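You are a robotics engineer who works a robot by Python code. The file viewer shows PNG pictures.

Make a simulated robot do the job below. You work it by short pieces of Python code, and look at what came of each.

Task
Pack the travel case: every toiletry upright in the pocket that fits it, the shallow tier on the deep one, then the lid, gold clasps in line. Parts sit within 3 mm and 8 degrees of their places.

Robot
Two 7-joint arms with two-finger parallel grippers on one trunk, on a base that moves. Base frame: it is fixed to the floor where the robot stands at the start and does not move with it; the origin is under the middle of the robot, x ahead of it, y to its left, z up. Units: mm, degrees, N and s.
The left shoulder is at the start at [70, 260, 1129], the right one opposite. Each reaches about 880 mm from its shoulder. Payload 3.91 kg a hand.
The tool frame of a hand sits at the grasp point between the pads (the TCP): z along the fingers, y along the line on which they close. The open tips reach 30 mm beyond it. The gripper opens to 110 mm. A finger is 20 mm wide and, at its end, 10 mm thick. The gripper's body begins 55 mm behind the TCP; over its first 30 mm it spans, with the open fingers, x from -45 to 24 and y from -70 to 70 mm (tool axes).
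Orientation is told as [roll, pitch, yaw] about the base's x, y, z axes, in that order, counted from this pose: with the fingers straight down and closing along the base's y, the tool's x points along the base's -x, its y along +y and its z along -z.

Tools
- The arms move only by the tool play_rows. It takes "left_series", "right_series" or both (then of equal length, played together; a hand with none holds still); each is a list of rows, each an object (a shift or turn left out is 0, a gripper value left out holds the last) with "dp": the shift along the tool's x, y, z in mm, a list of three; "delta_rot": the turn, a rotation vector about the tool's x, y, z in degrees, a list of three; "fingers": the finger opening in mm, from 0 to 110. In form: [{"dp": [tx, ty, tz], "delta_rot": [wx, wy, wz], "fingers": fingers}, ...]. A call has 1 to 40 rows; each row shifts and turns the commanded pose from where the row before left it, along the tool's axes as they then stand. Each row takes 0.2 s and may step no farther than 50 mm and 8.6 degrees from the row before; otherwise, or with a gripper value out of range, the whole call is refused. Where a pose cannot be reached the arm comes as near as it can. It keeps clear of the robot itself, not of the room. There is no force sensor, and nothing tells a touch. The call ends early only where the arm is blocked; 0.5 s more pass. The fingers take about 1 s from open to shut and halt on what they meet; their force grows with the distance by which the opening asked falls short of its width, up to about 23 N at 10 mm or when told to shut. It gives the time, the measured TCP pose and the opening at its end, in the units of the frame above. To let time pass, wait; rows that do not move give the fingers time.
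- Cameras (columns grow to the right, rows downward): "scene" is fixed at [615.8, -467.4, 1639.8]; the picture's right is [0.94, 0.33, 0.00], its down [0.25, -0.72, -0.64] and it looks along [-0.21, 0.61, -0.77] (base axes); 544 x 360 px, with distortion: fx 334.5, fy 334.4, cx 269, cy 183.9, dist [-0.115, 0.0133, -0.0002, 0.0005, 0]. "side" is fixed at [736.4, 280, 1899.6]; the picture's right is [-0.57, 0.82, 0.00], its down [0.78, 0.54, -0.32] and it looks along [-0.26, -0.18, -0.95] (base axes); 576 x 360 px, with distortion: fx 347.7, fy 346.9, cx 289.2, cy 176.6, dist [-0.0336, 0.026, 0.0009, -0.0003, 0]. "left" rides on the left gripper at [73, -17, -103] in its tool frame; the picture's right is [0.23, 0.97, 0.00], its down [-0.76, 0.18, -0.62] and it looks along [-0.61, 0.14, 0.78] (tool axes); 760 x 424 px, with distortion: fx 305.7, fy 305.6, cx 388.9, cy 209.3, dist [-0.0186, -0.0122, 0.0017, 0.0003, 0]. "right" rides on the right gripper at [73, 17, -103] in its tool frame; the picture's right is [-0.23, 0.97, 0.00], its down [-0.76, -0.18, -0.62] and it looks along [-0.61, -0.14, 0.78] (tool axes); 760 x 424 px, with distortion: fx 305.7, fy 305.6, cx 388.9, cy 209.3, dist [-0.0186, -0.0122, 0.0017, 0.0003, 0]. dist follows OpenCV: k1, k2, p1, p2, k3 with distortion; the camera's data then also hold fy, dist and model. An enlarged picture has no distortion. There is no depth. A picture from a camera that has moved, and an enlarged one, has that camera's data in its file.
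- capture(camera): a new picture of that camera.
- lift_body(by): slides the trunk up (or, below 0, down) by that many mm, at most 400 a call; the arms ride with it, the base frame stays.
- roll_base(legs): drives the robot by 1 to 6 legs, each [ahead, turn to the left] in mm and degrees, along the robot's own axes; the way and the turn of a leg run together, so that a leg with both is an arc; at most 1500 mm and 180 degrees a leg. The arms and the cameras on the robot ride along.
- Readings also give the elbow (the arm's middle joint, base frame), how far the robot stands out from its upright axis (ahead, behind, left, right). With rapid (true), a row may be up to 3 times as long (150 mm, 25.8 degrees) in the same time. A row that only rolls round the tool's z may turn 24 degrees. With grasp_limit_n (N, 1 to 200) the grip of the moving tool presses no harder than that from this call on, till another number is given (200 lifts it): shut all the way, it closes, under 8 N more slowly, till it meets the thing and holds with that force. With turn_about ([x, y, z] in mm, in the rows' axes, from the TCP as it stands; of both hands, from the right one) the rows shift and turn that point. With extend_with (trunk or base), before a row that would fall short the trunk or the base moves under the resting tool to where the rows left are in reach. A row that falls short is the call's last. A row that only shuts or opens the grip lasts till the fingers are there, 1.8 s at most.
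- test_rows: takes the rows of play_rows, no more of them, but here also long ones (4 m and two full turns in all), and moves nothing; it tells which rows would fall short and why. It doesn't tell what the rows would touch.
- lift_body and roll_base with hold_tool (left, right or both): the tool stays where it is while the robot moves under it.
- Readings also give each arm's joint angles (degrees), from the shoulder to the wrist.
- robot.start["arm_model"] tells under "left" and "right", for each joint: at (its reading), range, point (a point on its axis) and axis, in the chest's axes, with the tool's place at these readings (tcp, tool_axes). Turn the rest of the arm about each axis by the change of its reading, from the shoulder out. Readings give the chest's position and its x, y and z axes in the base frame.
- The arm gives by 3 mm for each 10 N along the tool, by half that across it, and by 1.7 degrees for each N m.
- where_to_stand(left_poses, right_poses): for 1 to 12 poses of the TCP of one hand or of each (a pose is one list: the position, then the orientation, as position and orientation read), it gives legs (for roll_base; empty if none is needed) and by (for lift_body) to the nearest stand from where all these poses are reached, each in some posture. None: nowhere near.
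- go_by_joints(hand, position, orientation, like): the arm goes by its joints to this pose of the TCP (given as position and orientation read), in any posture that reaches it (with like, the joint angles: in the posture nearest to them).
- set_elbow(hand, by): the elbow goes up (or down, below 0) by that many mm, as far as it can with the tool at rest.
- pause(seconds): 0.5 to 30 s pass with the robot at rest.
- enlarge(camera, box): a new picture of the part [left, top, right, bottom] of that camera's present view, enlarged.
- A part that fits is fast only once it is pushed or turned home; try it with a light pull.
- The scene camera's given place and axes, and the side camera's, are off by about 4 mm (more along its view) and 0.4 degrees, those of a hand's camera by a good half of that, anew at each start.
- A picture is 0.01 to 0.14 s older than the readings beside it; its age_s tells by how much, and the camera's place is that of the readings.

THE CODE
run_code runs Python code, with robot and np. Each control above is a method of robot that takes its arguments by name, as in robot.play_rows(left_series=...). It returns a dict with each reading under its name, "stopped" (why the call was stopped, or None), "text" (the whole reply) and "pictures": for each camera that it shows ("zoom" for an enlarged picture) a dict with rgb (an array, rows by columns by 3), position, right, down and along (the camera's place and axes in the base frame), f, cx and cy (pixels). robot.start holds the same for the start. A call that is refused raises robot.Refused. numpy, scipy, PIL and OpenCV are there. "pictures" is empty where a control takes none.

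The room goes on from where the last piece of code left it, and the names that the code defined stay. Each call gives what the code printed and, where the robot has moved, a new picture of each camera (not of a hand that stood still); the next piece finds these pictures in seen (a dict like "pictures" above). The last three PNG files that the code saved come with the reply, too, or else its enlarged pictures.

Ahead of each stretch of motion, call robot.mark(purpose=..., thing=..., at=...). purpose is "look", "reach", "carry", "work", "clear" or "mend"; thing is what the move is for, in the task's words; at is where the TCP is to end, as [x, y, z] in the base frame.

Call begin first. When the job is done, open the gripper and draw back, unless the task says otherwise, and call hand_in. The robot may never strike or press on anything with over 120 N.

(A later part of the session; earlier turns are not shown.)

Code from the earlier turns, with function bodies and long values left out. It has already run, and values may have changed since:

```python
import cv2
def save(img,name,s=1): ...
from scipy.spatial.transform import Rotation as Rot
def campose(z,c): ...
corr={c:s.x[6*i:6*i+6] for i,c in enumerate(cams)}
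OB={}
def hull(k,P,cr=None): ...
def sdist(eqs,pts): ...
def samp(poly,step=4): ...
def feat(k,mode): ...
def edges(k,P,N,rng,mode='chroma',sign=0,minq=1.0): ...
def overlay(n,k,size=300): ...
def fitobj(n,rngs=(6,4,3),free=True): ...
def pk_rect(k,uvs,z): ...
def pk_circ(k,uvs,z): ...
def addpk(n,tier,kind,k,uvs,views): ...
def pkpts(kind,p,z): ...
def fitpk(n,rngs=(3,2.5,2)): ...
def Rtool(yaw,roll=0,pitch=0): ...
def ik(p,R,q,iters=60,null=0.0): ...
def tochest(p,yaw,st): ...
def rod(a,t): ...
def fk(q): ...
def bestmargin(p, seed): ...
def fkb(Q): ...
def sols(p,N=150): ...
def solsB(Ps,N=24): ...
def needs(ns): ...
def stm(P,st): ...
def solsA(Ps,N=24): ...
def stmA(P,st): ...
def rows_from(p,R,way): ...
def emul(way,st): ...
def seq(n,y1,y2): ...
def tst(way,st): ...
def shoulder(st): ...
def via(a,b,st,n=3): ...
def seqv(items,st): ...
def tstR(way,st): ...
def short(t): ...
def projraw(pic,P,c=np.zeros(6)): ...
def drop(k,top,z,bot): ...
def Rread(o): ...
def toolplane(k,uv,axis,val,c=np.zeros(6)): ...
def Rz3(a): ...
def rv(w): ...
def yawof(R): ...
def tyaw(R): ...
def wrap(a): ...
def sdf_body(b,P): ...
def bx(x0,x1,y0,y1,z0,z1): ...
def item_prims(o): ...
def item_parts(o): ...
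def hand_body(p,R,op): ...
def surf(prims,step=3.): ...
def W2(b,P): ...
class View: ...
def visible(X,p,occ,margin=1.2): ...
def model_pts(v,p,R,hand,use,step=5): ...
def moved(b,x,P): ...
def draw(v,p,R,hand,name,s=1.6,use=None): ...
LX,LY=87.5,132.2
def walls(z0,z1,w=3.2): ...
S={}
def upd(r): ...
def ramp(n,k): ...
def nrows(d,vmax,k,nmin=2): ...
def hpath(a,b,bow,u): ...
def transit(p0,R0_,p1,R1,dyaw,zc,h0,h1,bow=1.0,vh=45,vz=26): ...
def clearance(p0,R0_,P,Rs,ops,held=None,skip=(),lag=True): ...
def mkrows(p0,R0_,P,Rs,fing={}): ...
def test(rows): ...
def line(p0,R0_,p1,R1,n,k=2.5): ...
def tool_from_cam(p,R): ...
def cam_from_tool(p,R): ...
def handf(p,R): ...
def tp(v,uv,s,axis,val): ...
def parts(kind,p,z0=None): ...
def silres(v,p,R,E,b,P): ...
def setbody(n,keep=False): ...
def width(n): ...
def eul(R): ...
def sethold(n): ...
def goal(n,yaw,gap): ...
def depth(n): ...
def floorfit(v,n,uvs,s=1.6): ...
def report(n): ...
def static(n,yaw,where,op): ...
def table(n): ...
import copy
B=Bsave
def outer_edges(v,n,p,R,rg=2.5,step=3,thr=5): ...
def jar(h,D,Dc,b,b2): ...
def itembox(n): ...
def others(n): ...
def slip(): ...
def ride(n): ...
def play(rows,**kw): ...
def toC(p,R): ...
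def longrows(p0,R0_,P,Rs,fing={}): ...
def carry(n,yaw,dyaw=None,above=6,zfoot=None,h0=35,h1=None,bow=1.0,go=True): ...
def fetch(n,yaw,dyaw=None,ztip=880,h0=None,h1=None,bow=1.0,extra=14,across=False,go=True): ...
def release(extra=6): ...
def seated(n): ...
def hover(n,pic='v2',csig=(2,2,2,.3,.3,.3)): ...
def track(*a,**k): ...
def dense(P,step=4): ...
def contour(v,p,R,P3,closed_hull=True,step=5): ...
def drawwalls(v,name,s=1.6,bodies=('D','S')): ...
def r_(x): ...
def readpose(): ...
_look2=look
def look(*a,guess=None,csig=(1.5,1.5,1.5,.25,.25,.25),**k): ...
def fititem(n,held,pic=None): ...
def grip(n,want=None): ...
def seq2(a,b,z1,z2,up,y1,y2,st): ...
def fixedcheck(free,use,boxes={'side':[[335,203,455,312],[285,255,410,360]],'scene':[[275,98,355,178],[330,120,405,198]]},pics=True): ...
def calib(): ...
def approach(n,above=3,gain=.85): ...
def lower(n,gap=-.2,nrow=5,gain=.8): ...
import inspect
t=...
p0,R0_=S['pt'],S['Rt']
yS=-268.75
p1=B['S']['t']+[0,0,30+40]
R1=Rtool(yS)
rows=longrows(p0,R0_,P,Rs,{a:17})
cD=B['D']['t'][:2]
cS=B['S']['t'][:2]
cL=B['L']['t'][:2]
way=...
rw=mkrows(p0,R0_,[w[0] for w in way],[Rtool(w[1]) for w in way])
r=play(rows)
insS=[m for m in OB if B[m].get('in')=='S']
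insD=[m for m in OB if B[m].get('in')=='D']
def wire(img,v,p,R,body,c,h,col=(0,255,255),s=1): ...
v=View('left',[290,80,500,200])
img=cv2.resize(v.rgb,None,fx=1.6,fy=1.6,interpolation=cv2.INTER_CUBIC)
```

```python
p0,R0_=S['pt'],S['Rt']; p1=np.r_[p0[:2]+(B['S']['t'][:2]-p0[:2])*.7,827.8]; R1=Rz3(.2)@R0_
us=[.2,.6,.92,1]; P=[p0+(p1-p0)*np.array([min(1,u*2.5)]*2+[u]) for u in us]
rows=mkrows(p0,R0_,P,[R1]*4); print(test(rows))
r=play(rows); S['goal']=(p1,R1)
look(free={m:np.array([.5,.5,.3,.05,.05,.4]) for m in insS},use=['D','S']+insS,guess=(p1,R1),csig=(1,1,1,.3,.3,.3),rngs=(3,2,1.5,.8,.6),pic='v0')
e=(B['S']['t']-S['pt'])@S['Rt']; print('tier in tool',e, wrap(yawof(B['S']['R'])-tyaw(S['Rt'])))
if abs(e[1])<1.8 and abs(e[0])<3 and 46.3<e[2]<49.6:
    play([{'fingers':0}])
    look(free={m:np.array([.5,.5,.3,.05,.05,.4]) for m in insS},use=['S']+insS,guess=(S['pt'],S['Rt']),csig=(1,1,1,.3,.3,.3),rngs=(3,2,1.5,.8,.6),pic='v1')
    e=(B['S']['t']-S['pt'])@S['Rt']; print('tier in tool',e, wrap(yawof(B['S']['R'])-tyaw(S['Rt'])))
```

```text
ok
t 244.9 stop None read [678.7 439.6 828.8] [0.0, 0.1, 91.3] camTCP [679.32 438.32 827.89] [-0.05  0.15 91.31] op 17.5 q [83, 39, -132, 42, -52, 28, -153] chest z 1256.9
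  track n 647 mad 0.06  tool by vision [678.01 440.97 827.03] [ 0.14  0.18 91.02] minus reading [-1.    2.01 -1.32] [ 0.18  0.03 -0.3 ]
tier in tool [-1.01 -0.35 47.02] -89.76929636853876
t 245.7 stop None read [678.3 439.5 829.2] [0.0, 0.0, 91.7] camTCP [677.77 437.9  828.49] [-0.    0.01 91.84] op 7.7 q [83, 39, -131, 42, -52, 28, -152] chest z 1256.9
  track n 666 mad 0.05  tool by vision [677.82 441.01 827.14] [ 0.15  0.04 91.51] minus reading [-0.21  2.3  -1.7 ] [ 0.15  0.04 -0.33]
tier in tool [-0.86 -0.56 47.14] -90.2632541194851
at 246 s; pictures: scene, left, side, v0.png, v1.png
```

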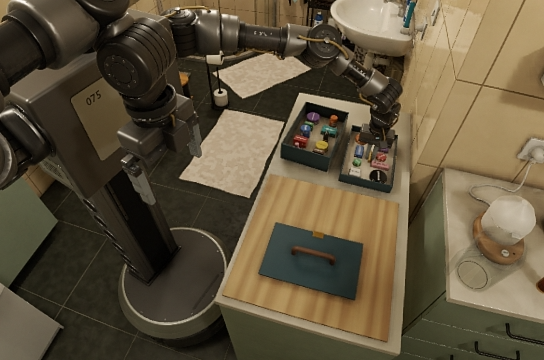

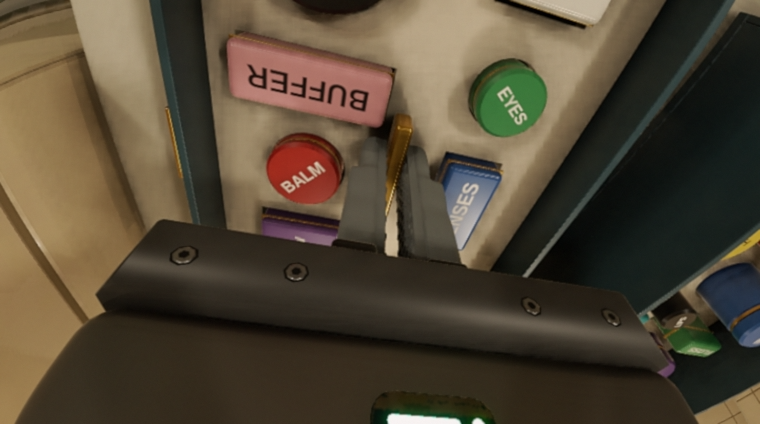

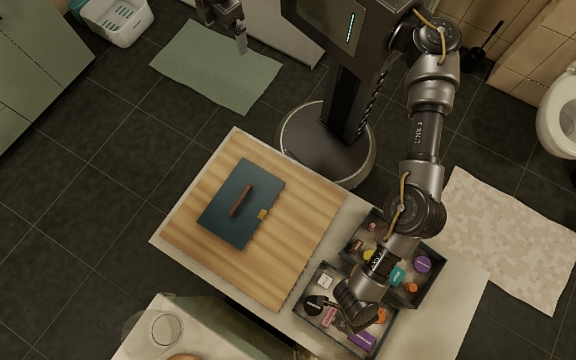

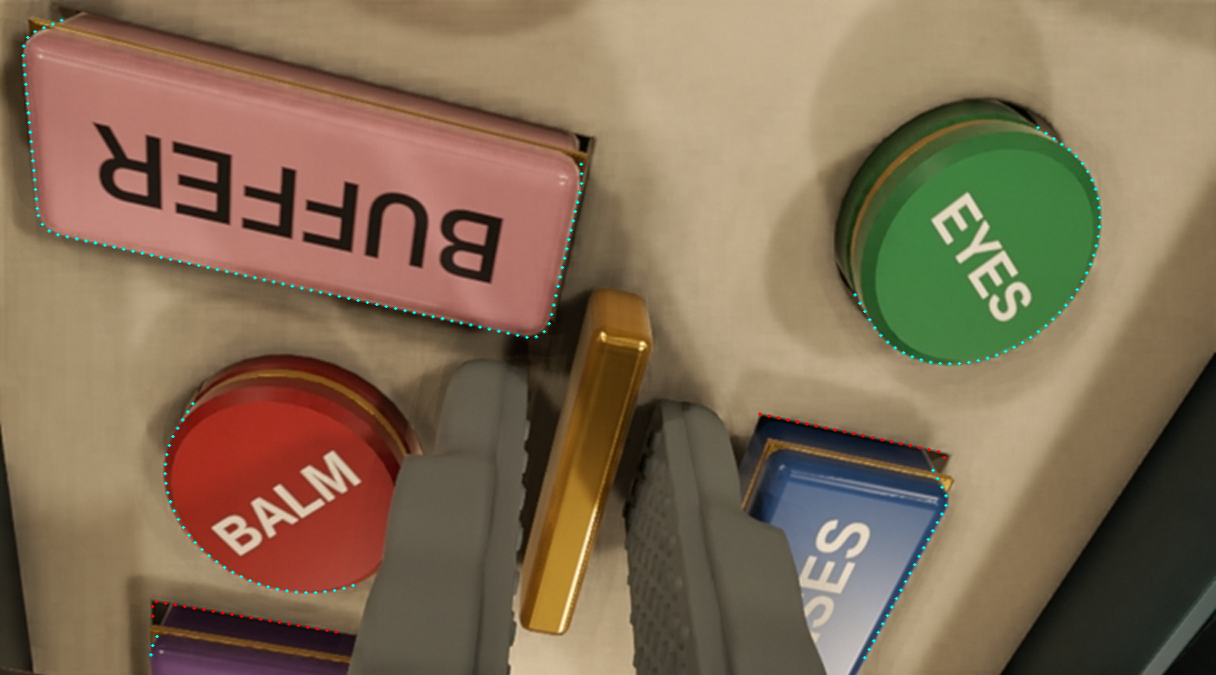

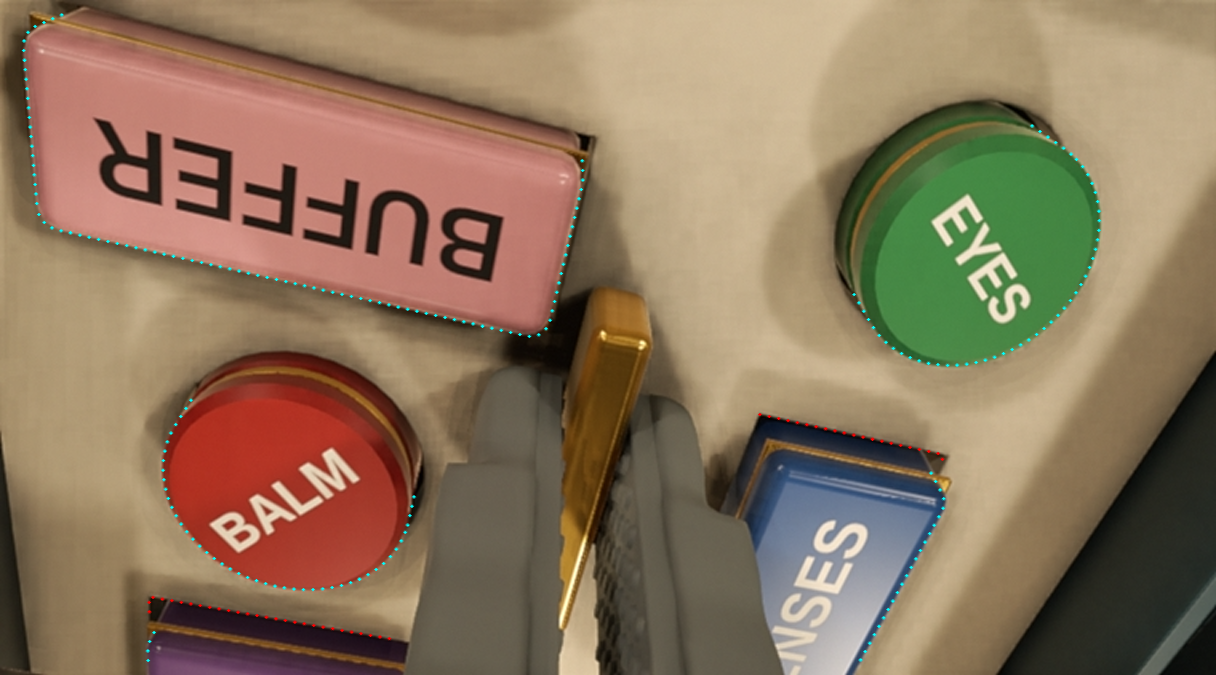

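```python
r=robot.capture(camera='left'); print({k:v for k,v in r.items() if k not in ('pictures','text')}); print(r['text'][:600])
v=View('left',[340,105,460,225]); img=cv2.resize(v.rgb,None,fx=1.8,fy=1.8,interpolation=cv2.INTER_CUBIC)
img=(255*(img/255.)**.7).astype(np.uint8)
wire(img,v,S['cp'],S['cR'],B['S'],[0,0,24.5],[3.0,24,8.5],s=1.8); save(img,'a0.png')
sethold('S')
```

```text
{'stopped': None, 'taken': ''}
taken
  in hand [-0.86 -0.56 47.14] yaw -90.26 tilt [ 0.04 -0.15]
at 246 s; pictures: a0.png
```

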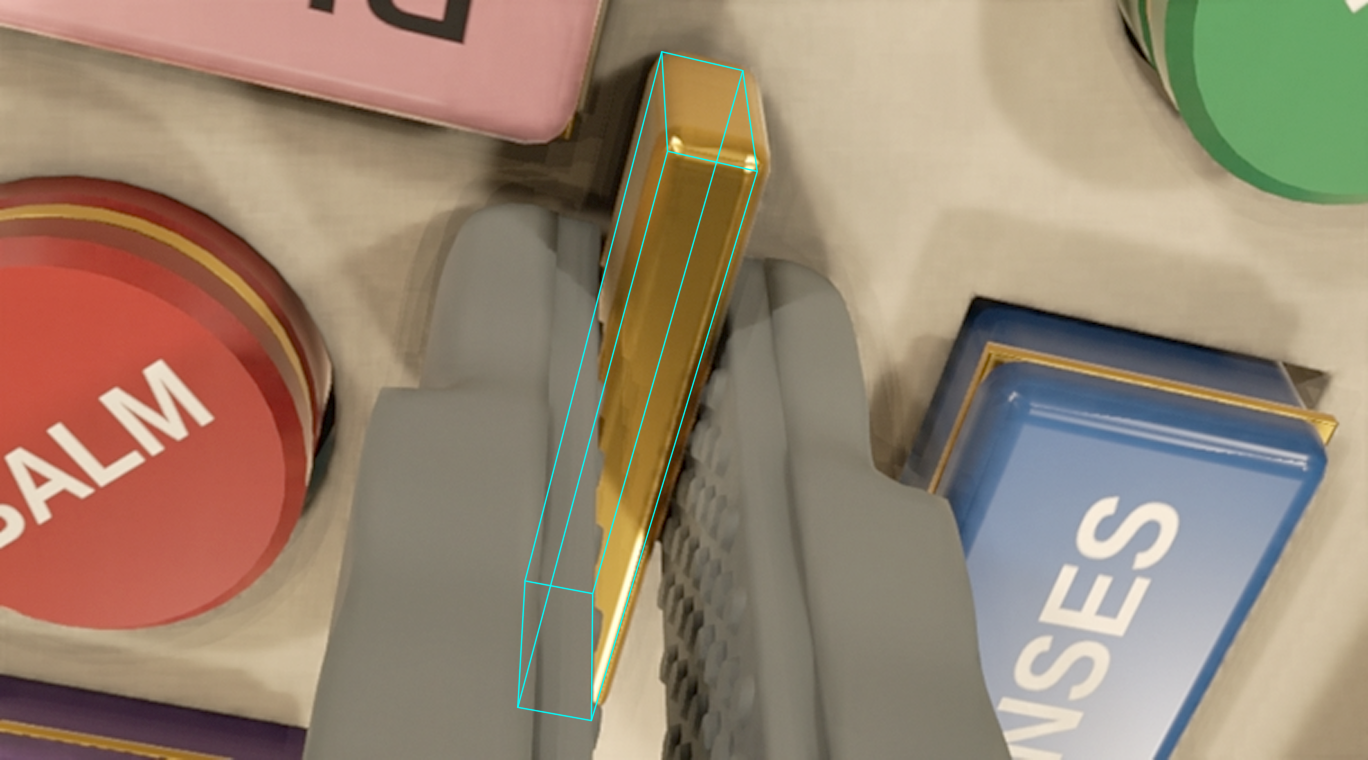

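```python
REL={m:(B['S']['R'].T@B[m]['R'],(B[m]['t']-B['S']['t'])@B['S']['R']) for m in insS}
def setS(R,t):
    B['S']['R']=R; B['S']['t']=t
    for m,(r_,t_) in REL.items(): B[m]['R']=R@r_; B[m]['t']=t+R@t_
S['tview']=View('left',[200,0,600,223]); B0S=copy.deepcopy(B['S'])
p0,R0_=S['pt'],S['Rt']; zs=[2,8,22,44,66,84,95]
P=[p0+[0,0,z] for z in zs]; rows=mkrows(p0,R0_,P,[R0_]*len(P)); print(test(rows))
robot.mark(purpose='carry',thing='shallow tier',at=[468,474,895])
r=play(rows); S['goal']=(P[-1],R0_)
def inhand(pic=None):
    """tier pose relative to the hand camera: track with the tier put at its expected place"""
    keep=(S['pt'].copy(),S['Rt'].copy())
    pr,Rr=readpose(); setS(Rr@S['hR'],pr+Rr@S['ht'])
    _look2(free={m:np.array([.5,.5,.3,.05,.05,.4]) for m in insS},use=['S']+insS,guess=(pr,Rr),csig=(1.5,1.5,1.5,1,1,1),rngs=(3,2,1.5,.8,.6),pic=pic)
    hR=S['Rt'].T@B['S']['R']; ht=S['Rt'].T@(B['S']['t']-S['pt'])
    print('  in-hand change',ht-S['ht'],Rot.from_matrix(hR@S['hR'].T).as_rotvec(degrees=True))
    S['pt'],S['Rt']=pr,Rr
    return hR,ht
hR,ht=inhand('v1')
```

```text
ok
t 247.6 stop None read [677.4 439.9 923.5] [0.1, 0.1, 91.7] camTCP [677.23 440.16 923.24] [ 0.16  0.09 91.8 ] op 7.7 q [97, 44, -132, 54, -62, 25, -153] chest z 1257.3
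  track n 669 mad 0.05  tool by vision [675.89 440.71 922.41] [ 0.28  0.18 91.44] minus reading [-1.43  0.68 -0.96] [ 0.12  0.09 -0.36]
  in-hand change [ 0.02  0.05 -0.02] [ 0.02 -0.05 -0.11]
at 248 s; pictures: scene, left, side, v1.png
```

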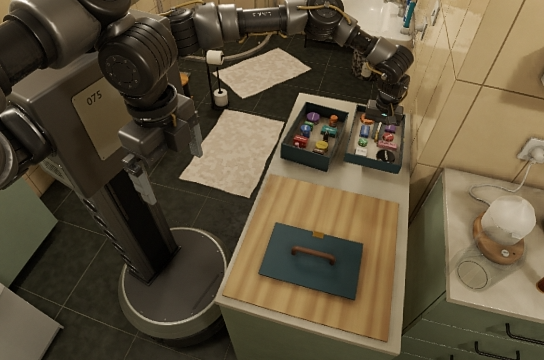

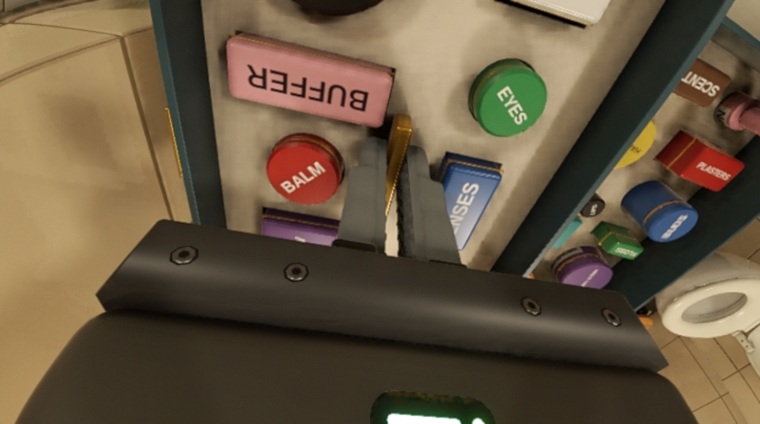

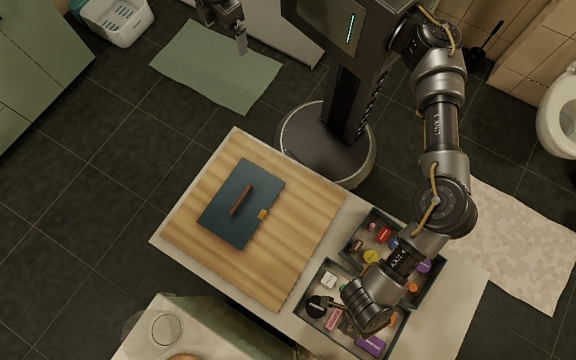

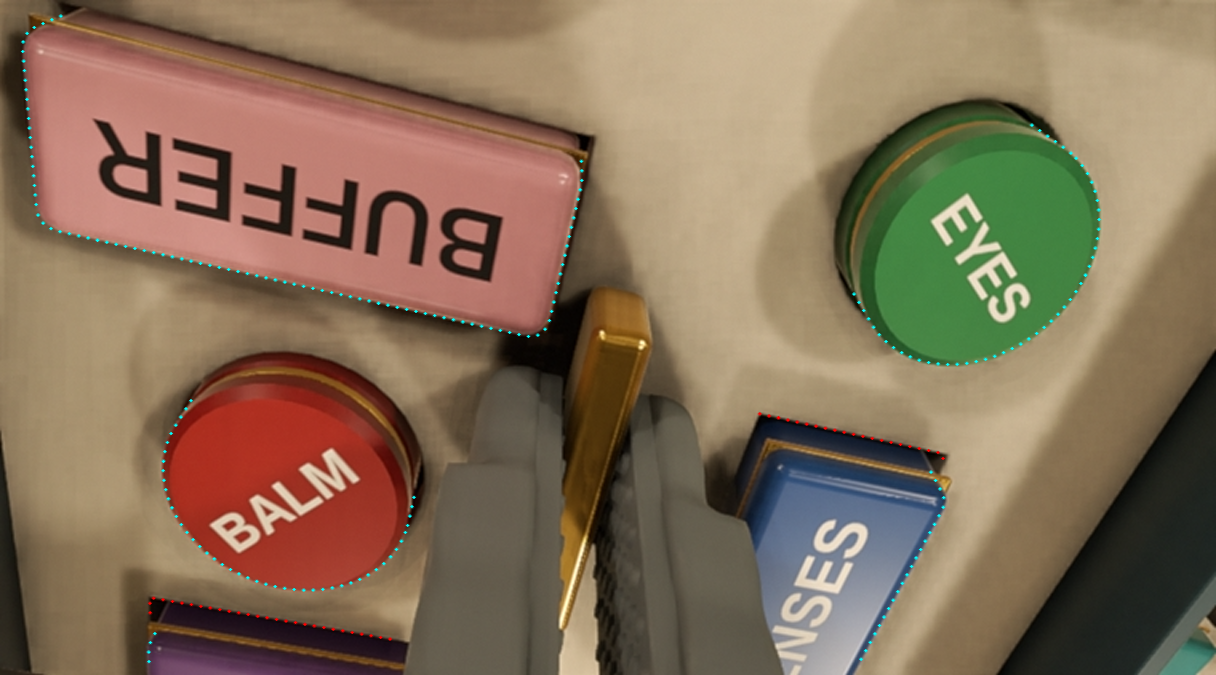

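```python
S['hR'],S['ht']=hR,ht
pr,Rr=readpose(); S['pt']=pr+[-1,1,-1]; S['Rt']=Rz3(-.3)@Rr; setS(S['Rt']@S['hR'],S['pt']+S['Rt']@S['ht'])
fixedcheck(['D','S'],['D','S']+insD+insS,boxes={'side':[[335,203,455,312],[285,250,420,360]],'scene':[[275,98,355,178],[335,95,412,178]]})
print(B['S']['t'],yawof(B['S']['R']))
```

```text
track n 386 mad 0.41side {'D': ([-1.45, -0.15, -0.0], np.float64(0.42)), 'S': ([2.31, 0.18, 0.0], np.float64(0.3))}
  track n 509 mad 0.43scene {'D': ([-0.16, 0.05, 0.0], np.float64(0.03)), 'S': ([2.54, 1.15, 0.0], np.float64(0.22))}
[675.1  442.38 874.3 ] 1.0886616672011997
at 248 s; pictures: fx0.png, fx1.png
```

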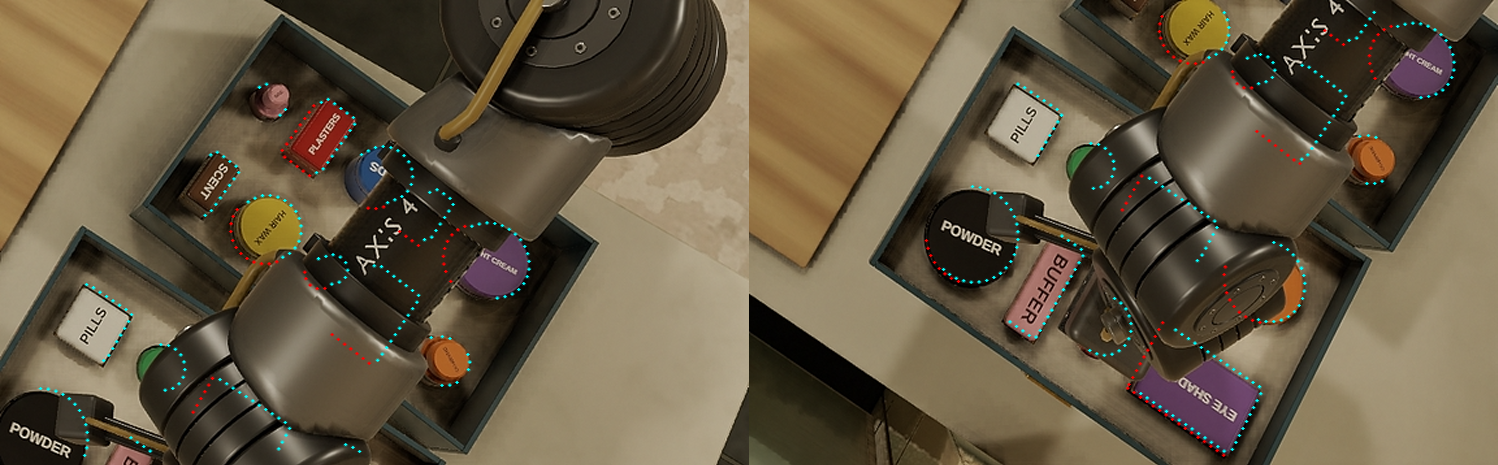

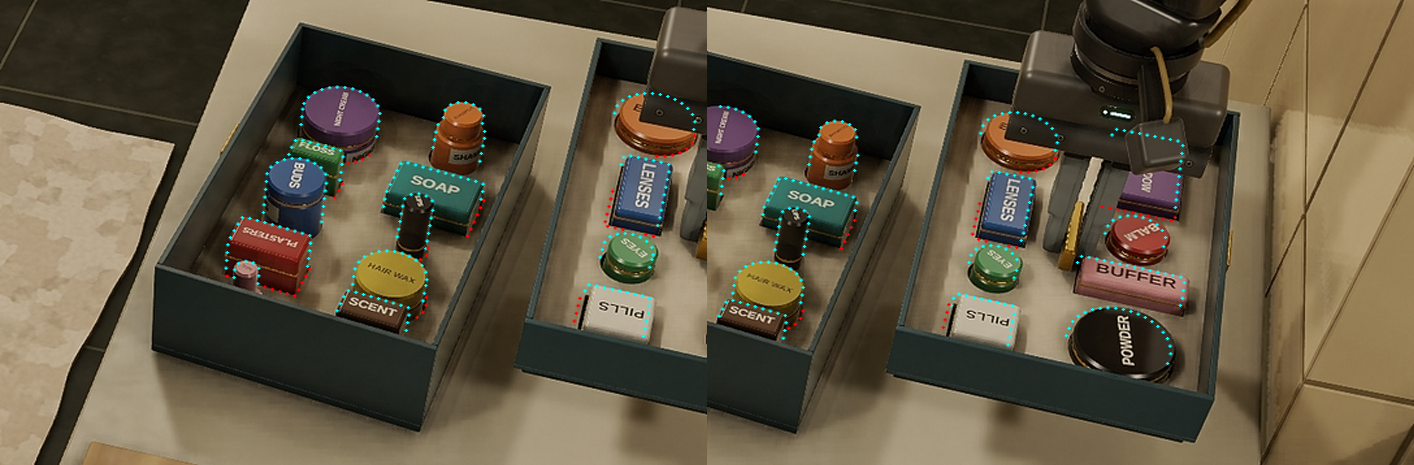

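```python
def goalB(Rb,tb):
    Rt=Rb@S['hR'].T; return tb-Rt@S['ht'],Rt
S['pt']=pr+[0,1,-1]; p0,R0_=S['pt'],S['Rt']
p1,R1=goalB(B['D']['R'],np.r_[cD,852.6+8.5])
N=27; ramp=np.minimum(1,np.minimum((np.arange(N)+.7)/5,(N-np.arange(N)-.4)/5.5)); u=np.cumsum(ramp)/ramp.sum()
dy=(tyaw(R1)-tyaw(R0_))%360; print(dy,np.diff(u).max()*dy)
resid=Rot.from_matrix(R1@(Rz3(dy)@R0_).T).as_rotvec(); print(np.degrees(resid))
ss=lambda x:(lambda y:y*y*(3-2*y))(np.clip(x,0,1))
P=[];Rs=[]
for i,w in enumerate(u):
    wt=1-(1-w)**1.35
    P.append(np.r_[p0[:2]+(p1-p0)[:2]*wt,p0[2]+(p1[2]-p0[2])*ss((i+1-(N-6))/6)]); Rs.append(Rot.from_rotvec(resid*w).as_matrix()@Rz3(dy*w)@R0_)
cor=np.array([[a*(LX+4),b*LY,0] for a in(-1,1) for b in(-1,1)])
ext=np.array([(p+R@(S['ht']+cor@S['hR'].T).T.T if False else (p+(S['ht']+cor@S['hR'].T)@R.T)) for p,R in zip(P,Rs)])
print('x range',ext[...,0].min(),ext[...,0].max(),'y',ext[...,1].min(),ext[...,1].max(),'z min',ext[...,2].min())
rows=longrows(p0,R0_,P,Rs); t=test(rows+[{'dp':[0,0,15]}]); print(t,p1,tyaw(R1))
if t=='ok' and ext[...,0].max()<795:
    r=play(rows); S['goal']=(p1,R1); hR,ht=inhand(None); print(readpose()[0],eul(readpose()[1]))
```

```text
175.111125085774 7.9366393734796725
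[-0.02  0.1   0.  ]
code105:11: RuntimeWarning: invalid value encountered in scalar power
  wt=1-(1-w)**1.35
x range nan nan y nan nan z min 861.1
numpy/linalg/_linalg.py:2431: RuntimeWarning: invalid value encountered in det
  r = _umath_linalg.det(a, signature=signature)
Traceback (most recent call last):
  File "code105", line 16, in <module>
    rows=longrows(p0,R0_,P,Rs); t=test(rows+[{'dp':[0,0,15]}]); print(t,p1,tyaw(R1))
  File "code45", line 18, in longrows
    return rows_from(CM['p'],CM['R'],way)
  File "code21", line 5, in rows_from
    r={'dp':(R.T@(np.asarray(p2,float)-p)).tolist(),'delta_rot':np.degrees(Rot.from_matrix(R.T@R2).as_rotvec()).tolist()}
                                                                           ~~~~~~~~~~~~~~~^^^^^^^^
numpy.linalg.LinAlgError: SVD did not converge
at 248 s; pictures: none, as the robot has not moved
```

```python
u=np.clip(u,0,1); u[-1]=1
P=[];Rs=[]
for i,w in enumerate(u):
    wt=1-(1-w)**1.35
    P.append(np.r_[p0[:2]+(p1-p0)[:2]*wt,p0[2]+(p1[2]-p0[2])*ss((i+1-(N-6))/6)]); Rs.append(Rot.from_rotvec(resid*w).as_matrix()@Rz3(dy*w)@R0_)
ext=np.array([p+(S['ht']+cor@S['hR'].T)@R.T for p,R in zip(P,Rs)])
print('x range',ext[...,0].min(),ext[...,0].max(),'y',ext[...,1].min(),ext[...,1].max(),'z min',ext[...,2].min())
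rows=longrows(p0,R0_,P,Rs); t=test(rows+[{'dp':[0,0,15]}]); print(t,p1,tyaw(R1))
if t=='ok' and ext[...,0].max()<795:
    r=play(rows); S['goal']=(p1,R1); hR,ht=inhand(None); print(readpose()[0],eul(readpose()[1]))
```

```text
x range 337.08183005701136 777.4410423188192 y 289.42674417398166 632.3289896836718 z min 861.1
ok [468.42 475.13 908.23] -93.64341003170459
t 254.0 stop None read [466.2 474.9 908.3] [0.3, 0.2, -93.7] camTCP [467.78 473.83 908.24] [  0.18   0.32 -93.65] op 7.7 q [87, 80, -105, 106, -73, -6, 32] chest z 1260.9
  track n 669 mad 0.06  tool by vision [466.23 475.82 908.05] [  0.28   0.23 -93.79] minus reading [-0.76  1.46 -0.22] [ 0.1  -0.09 -0.14]
  in-hand change [0.04 0.12 0.04] [ 0.07 -0.02  0.09]
[466.41 475.87 908.01] [  0.21   0.21 -93.88]
at 254 s; pictures: scene, left, side, 986_zoom.png, 987_zoom.png, 988_zoom.png
```

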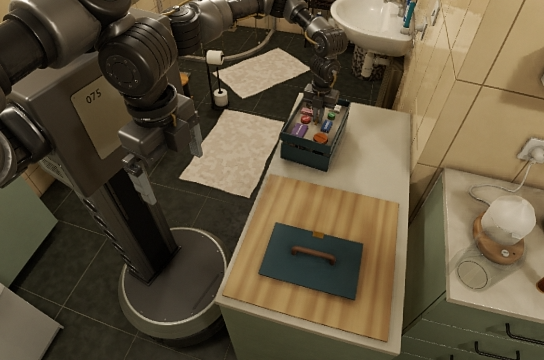

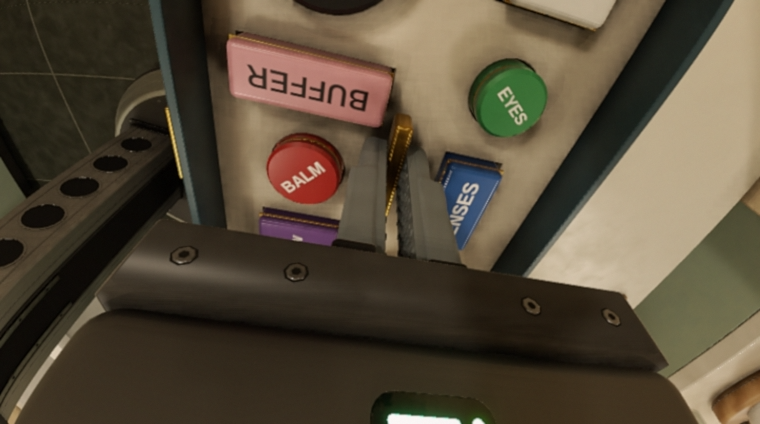

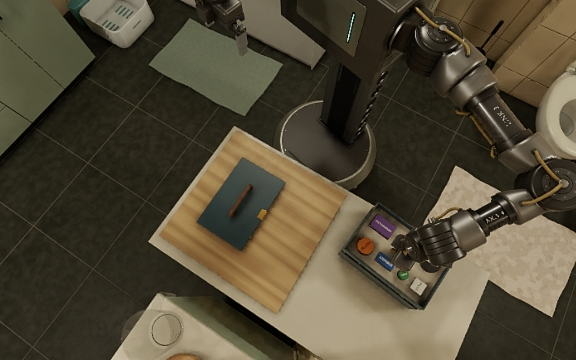

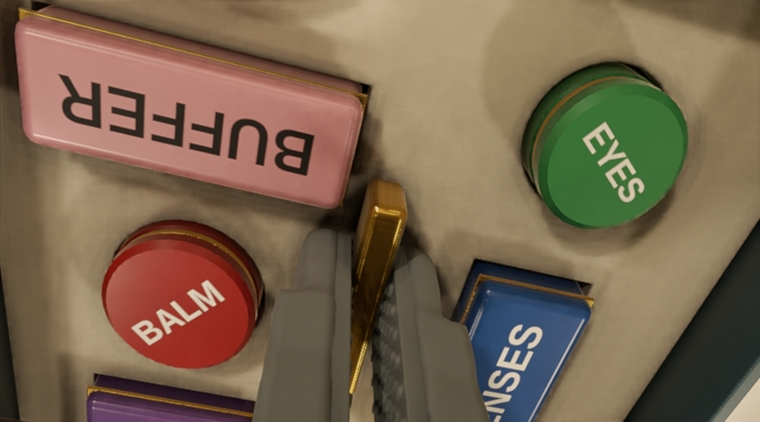

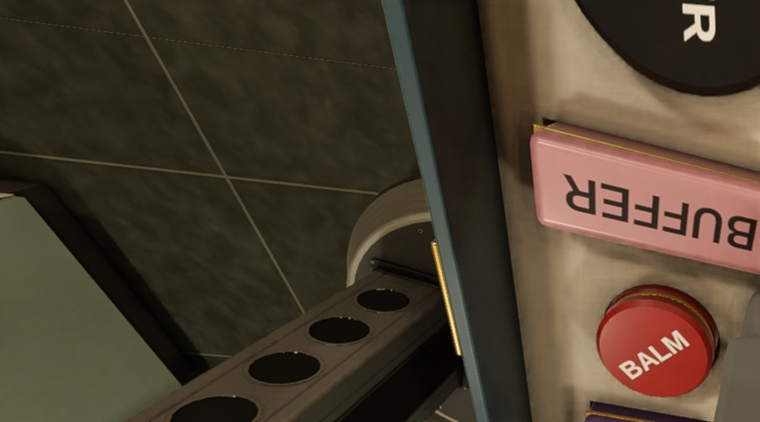

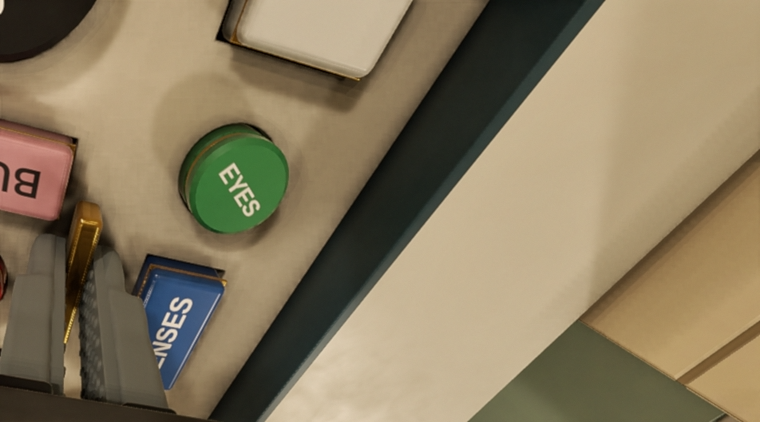

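```python
S['hR'],S['ht']=hR,ht
pr,Rr=readpose(); S['pt']=pr.copy(); S['Rt']=Rr.copy(); setS(S['Rt']@S['hR'],S['pt']+S['Rt']@S['ht'])
print(B['S']['t'],yawof(B['S']['R']))
vs=View('scene',[270,86,360,178]); vd=View('side',[333,198,455,314])
print(vs.rgb.shape,vd.rgb.shape,vs.f,vd.f)
save((255*(vs.rgb/255.)**.6).astype(np.uint8),'a0.png',2.4); save((255*(vd.rgb/255.)**.6).astype(np.uint8),'a1.png',2.4)
```

```text
[466.16 475.26 860.85] 175.878499720052
(358, 544, 3) (358, 576, 3) 1277.1 1061.5
at 254 s; pictures: a0.png, a1.png
```

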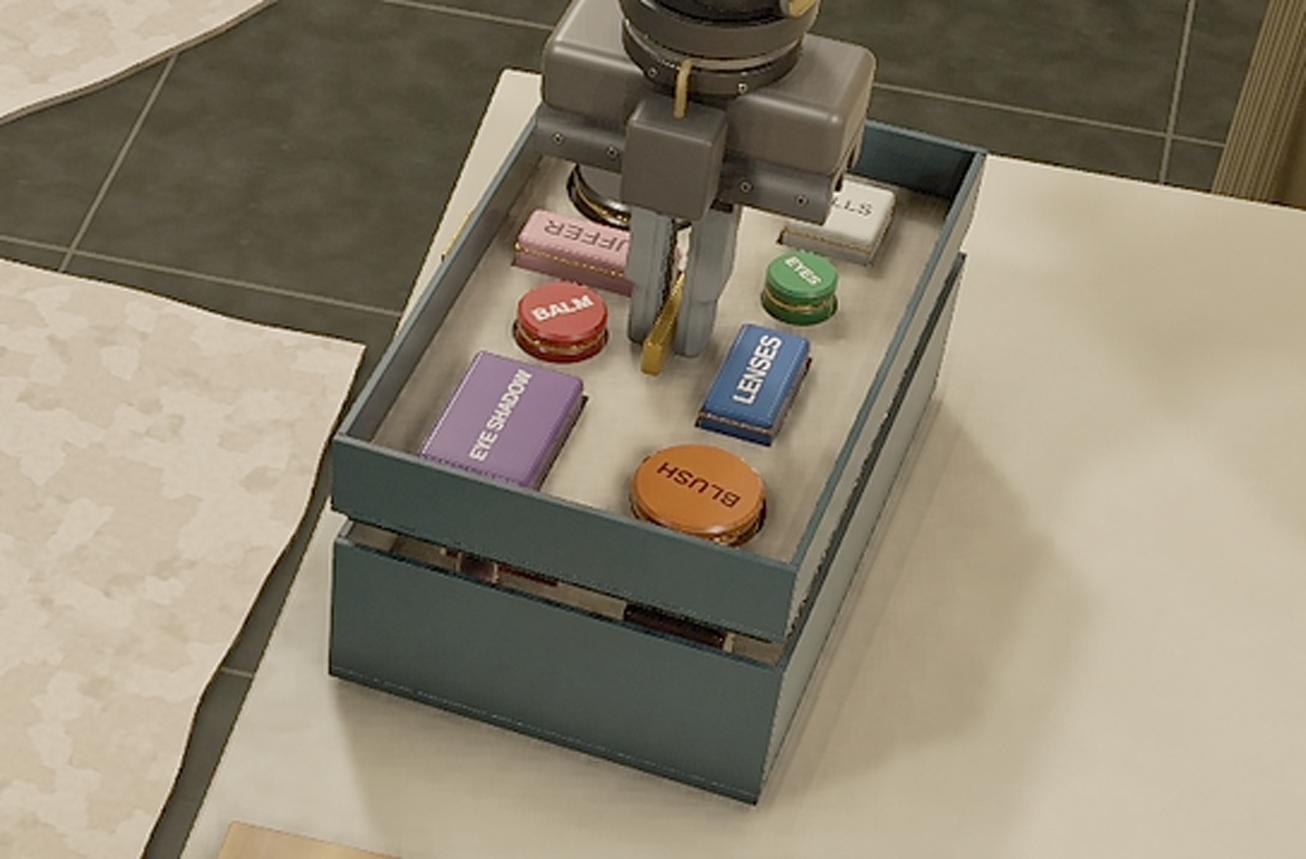

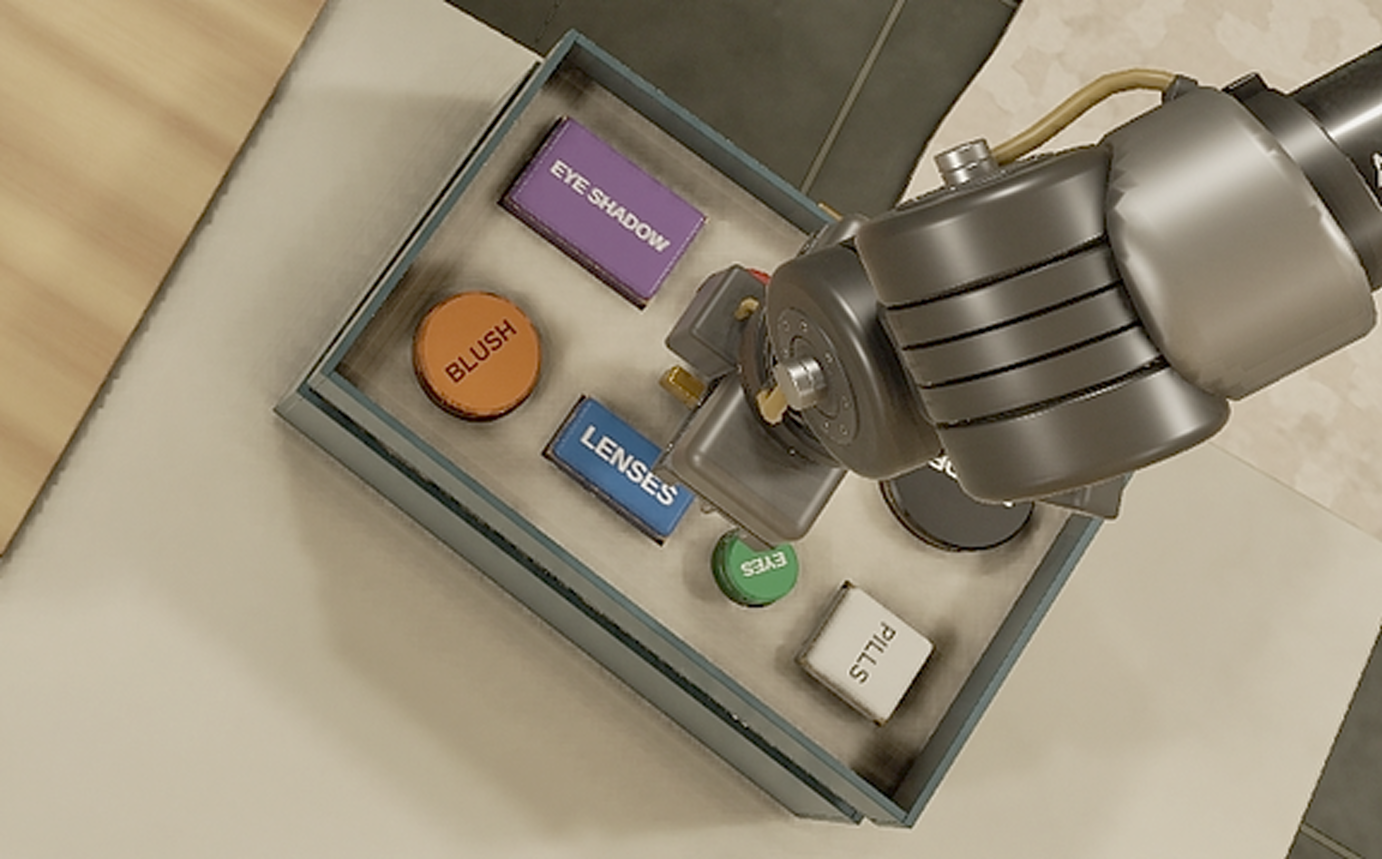

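```python
from scipy.ndimage import map_coordinates, gaussian_filter1d
from scipy.optimize import least_squares
ZT={'D':(0,72.6),'S':(5,41.4),'L':(5,11)}
def boxwire(img,v,p,R,n,col,s):
    z0,z1=ZT[n]; wire(img,v,p,R,B[n],[0,0,(z0+z1)/2],[LX,LY,(z1-z0)/2],col,s)
def grab(spec):
    out=[]
    for cam,box in spec:
        v=View(cam,box); v.cam=cam; v.p,v.R=campose(v.z,corr[cam]); v.L=np.log(v.rgb.astype(np.float32).mean(2)+25); v.G=v.rgb.astype(np.float32).mean(2); out.append(v)
    return out
def show(vs,names,s=2.3,pre='a'):
    cols={'D':(0,255,255),'S':(255,60,60),'L':(255,255,0)}
    for i,v in enumerate(vs):
        img=cv2.resize((255*(v.rgb/255.)**.6).astype(np.uint8),None,fx=s,fy=s,interpolation=cv2.INTER_CUBIC)
        for n in names: boxwire(img,v,v.p,v.R,n,cols[n],s)
        save(img,'%s%d.png'%(pre,i))
VV=grab([('scene',[268,122,358,182]),('scene',[275,85,365,145]),('side',[333,200,429,260]),('side',[333,238,429,298]),('side',[365,255,461,315])])
show([VV[0],VV[2],VV[4]],'DS')
```

```text
at 254 s; pictures: a0.png, a1.png, a2.png
```

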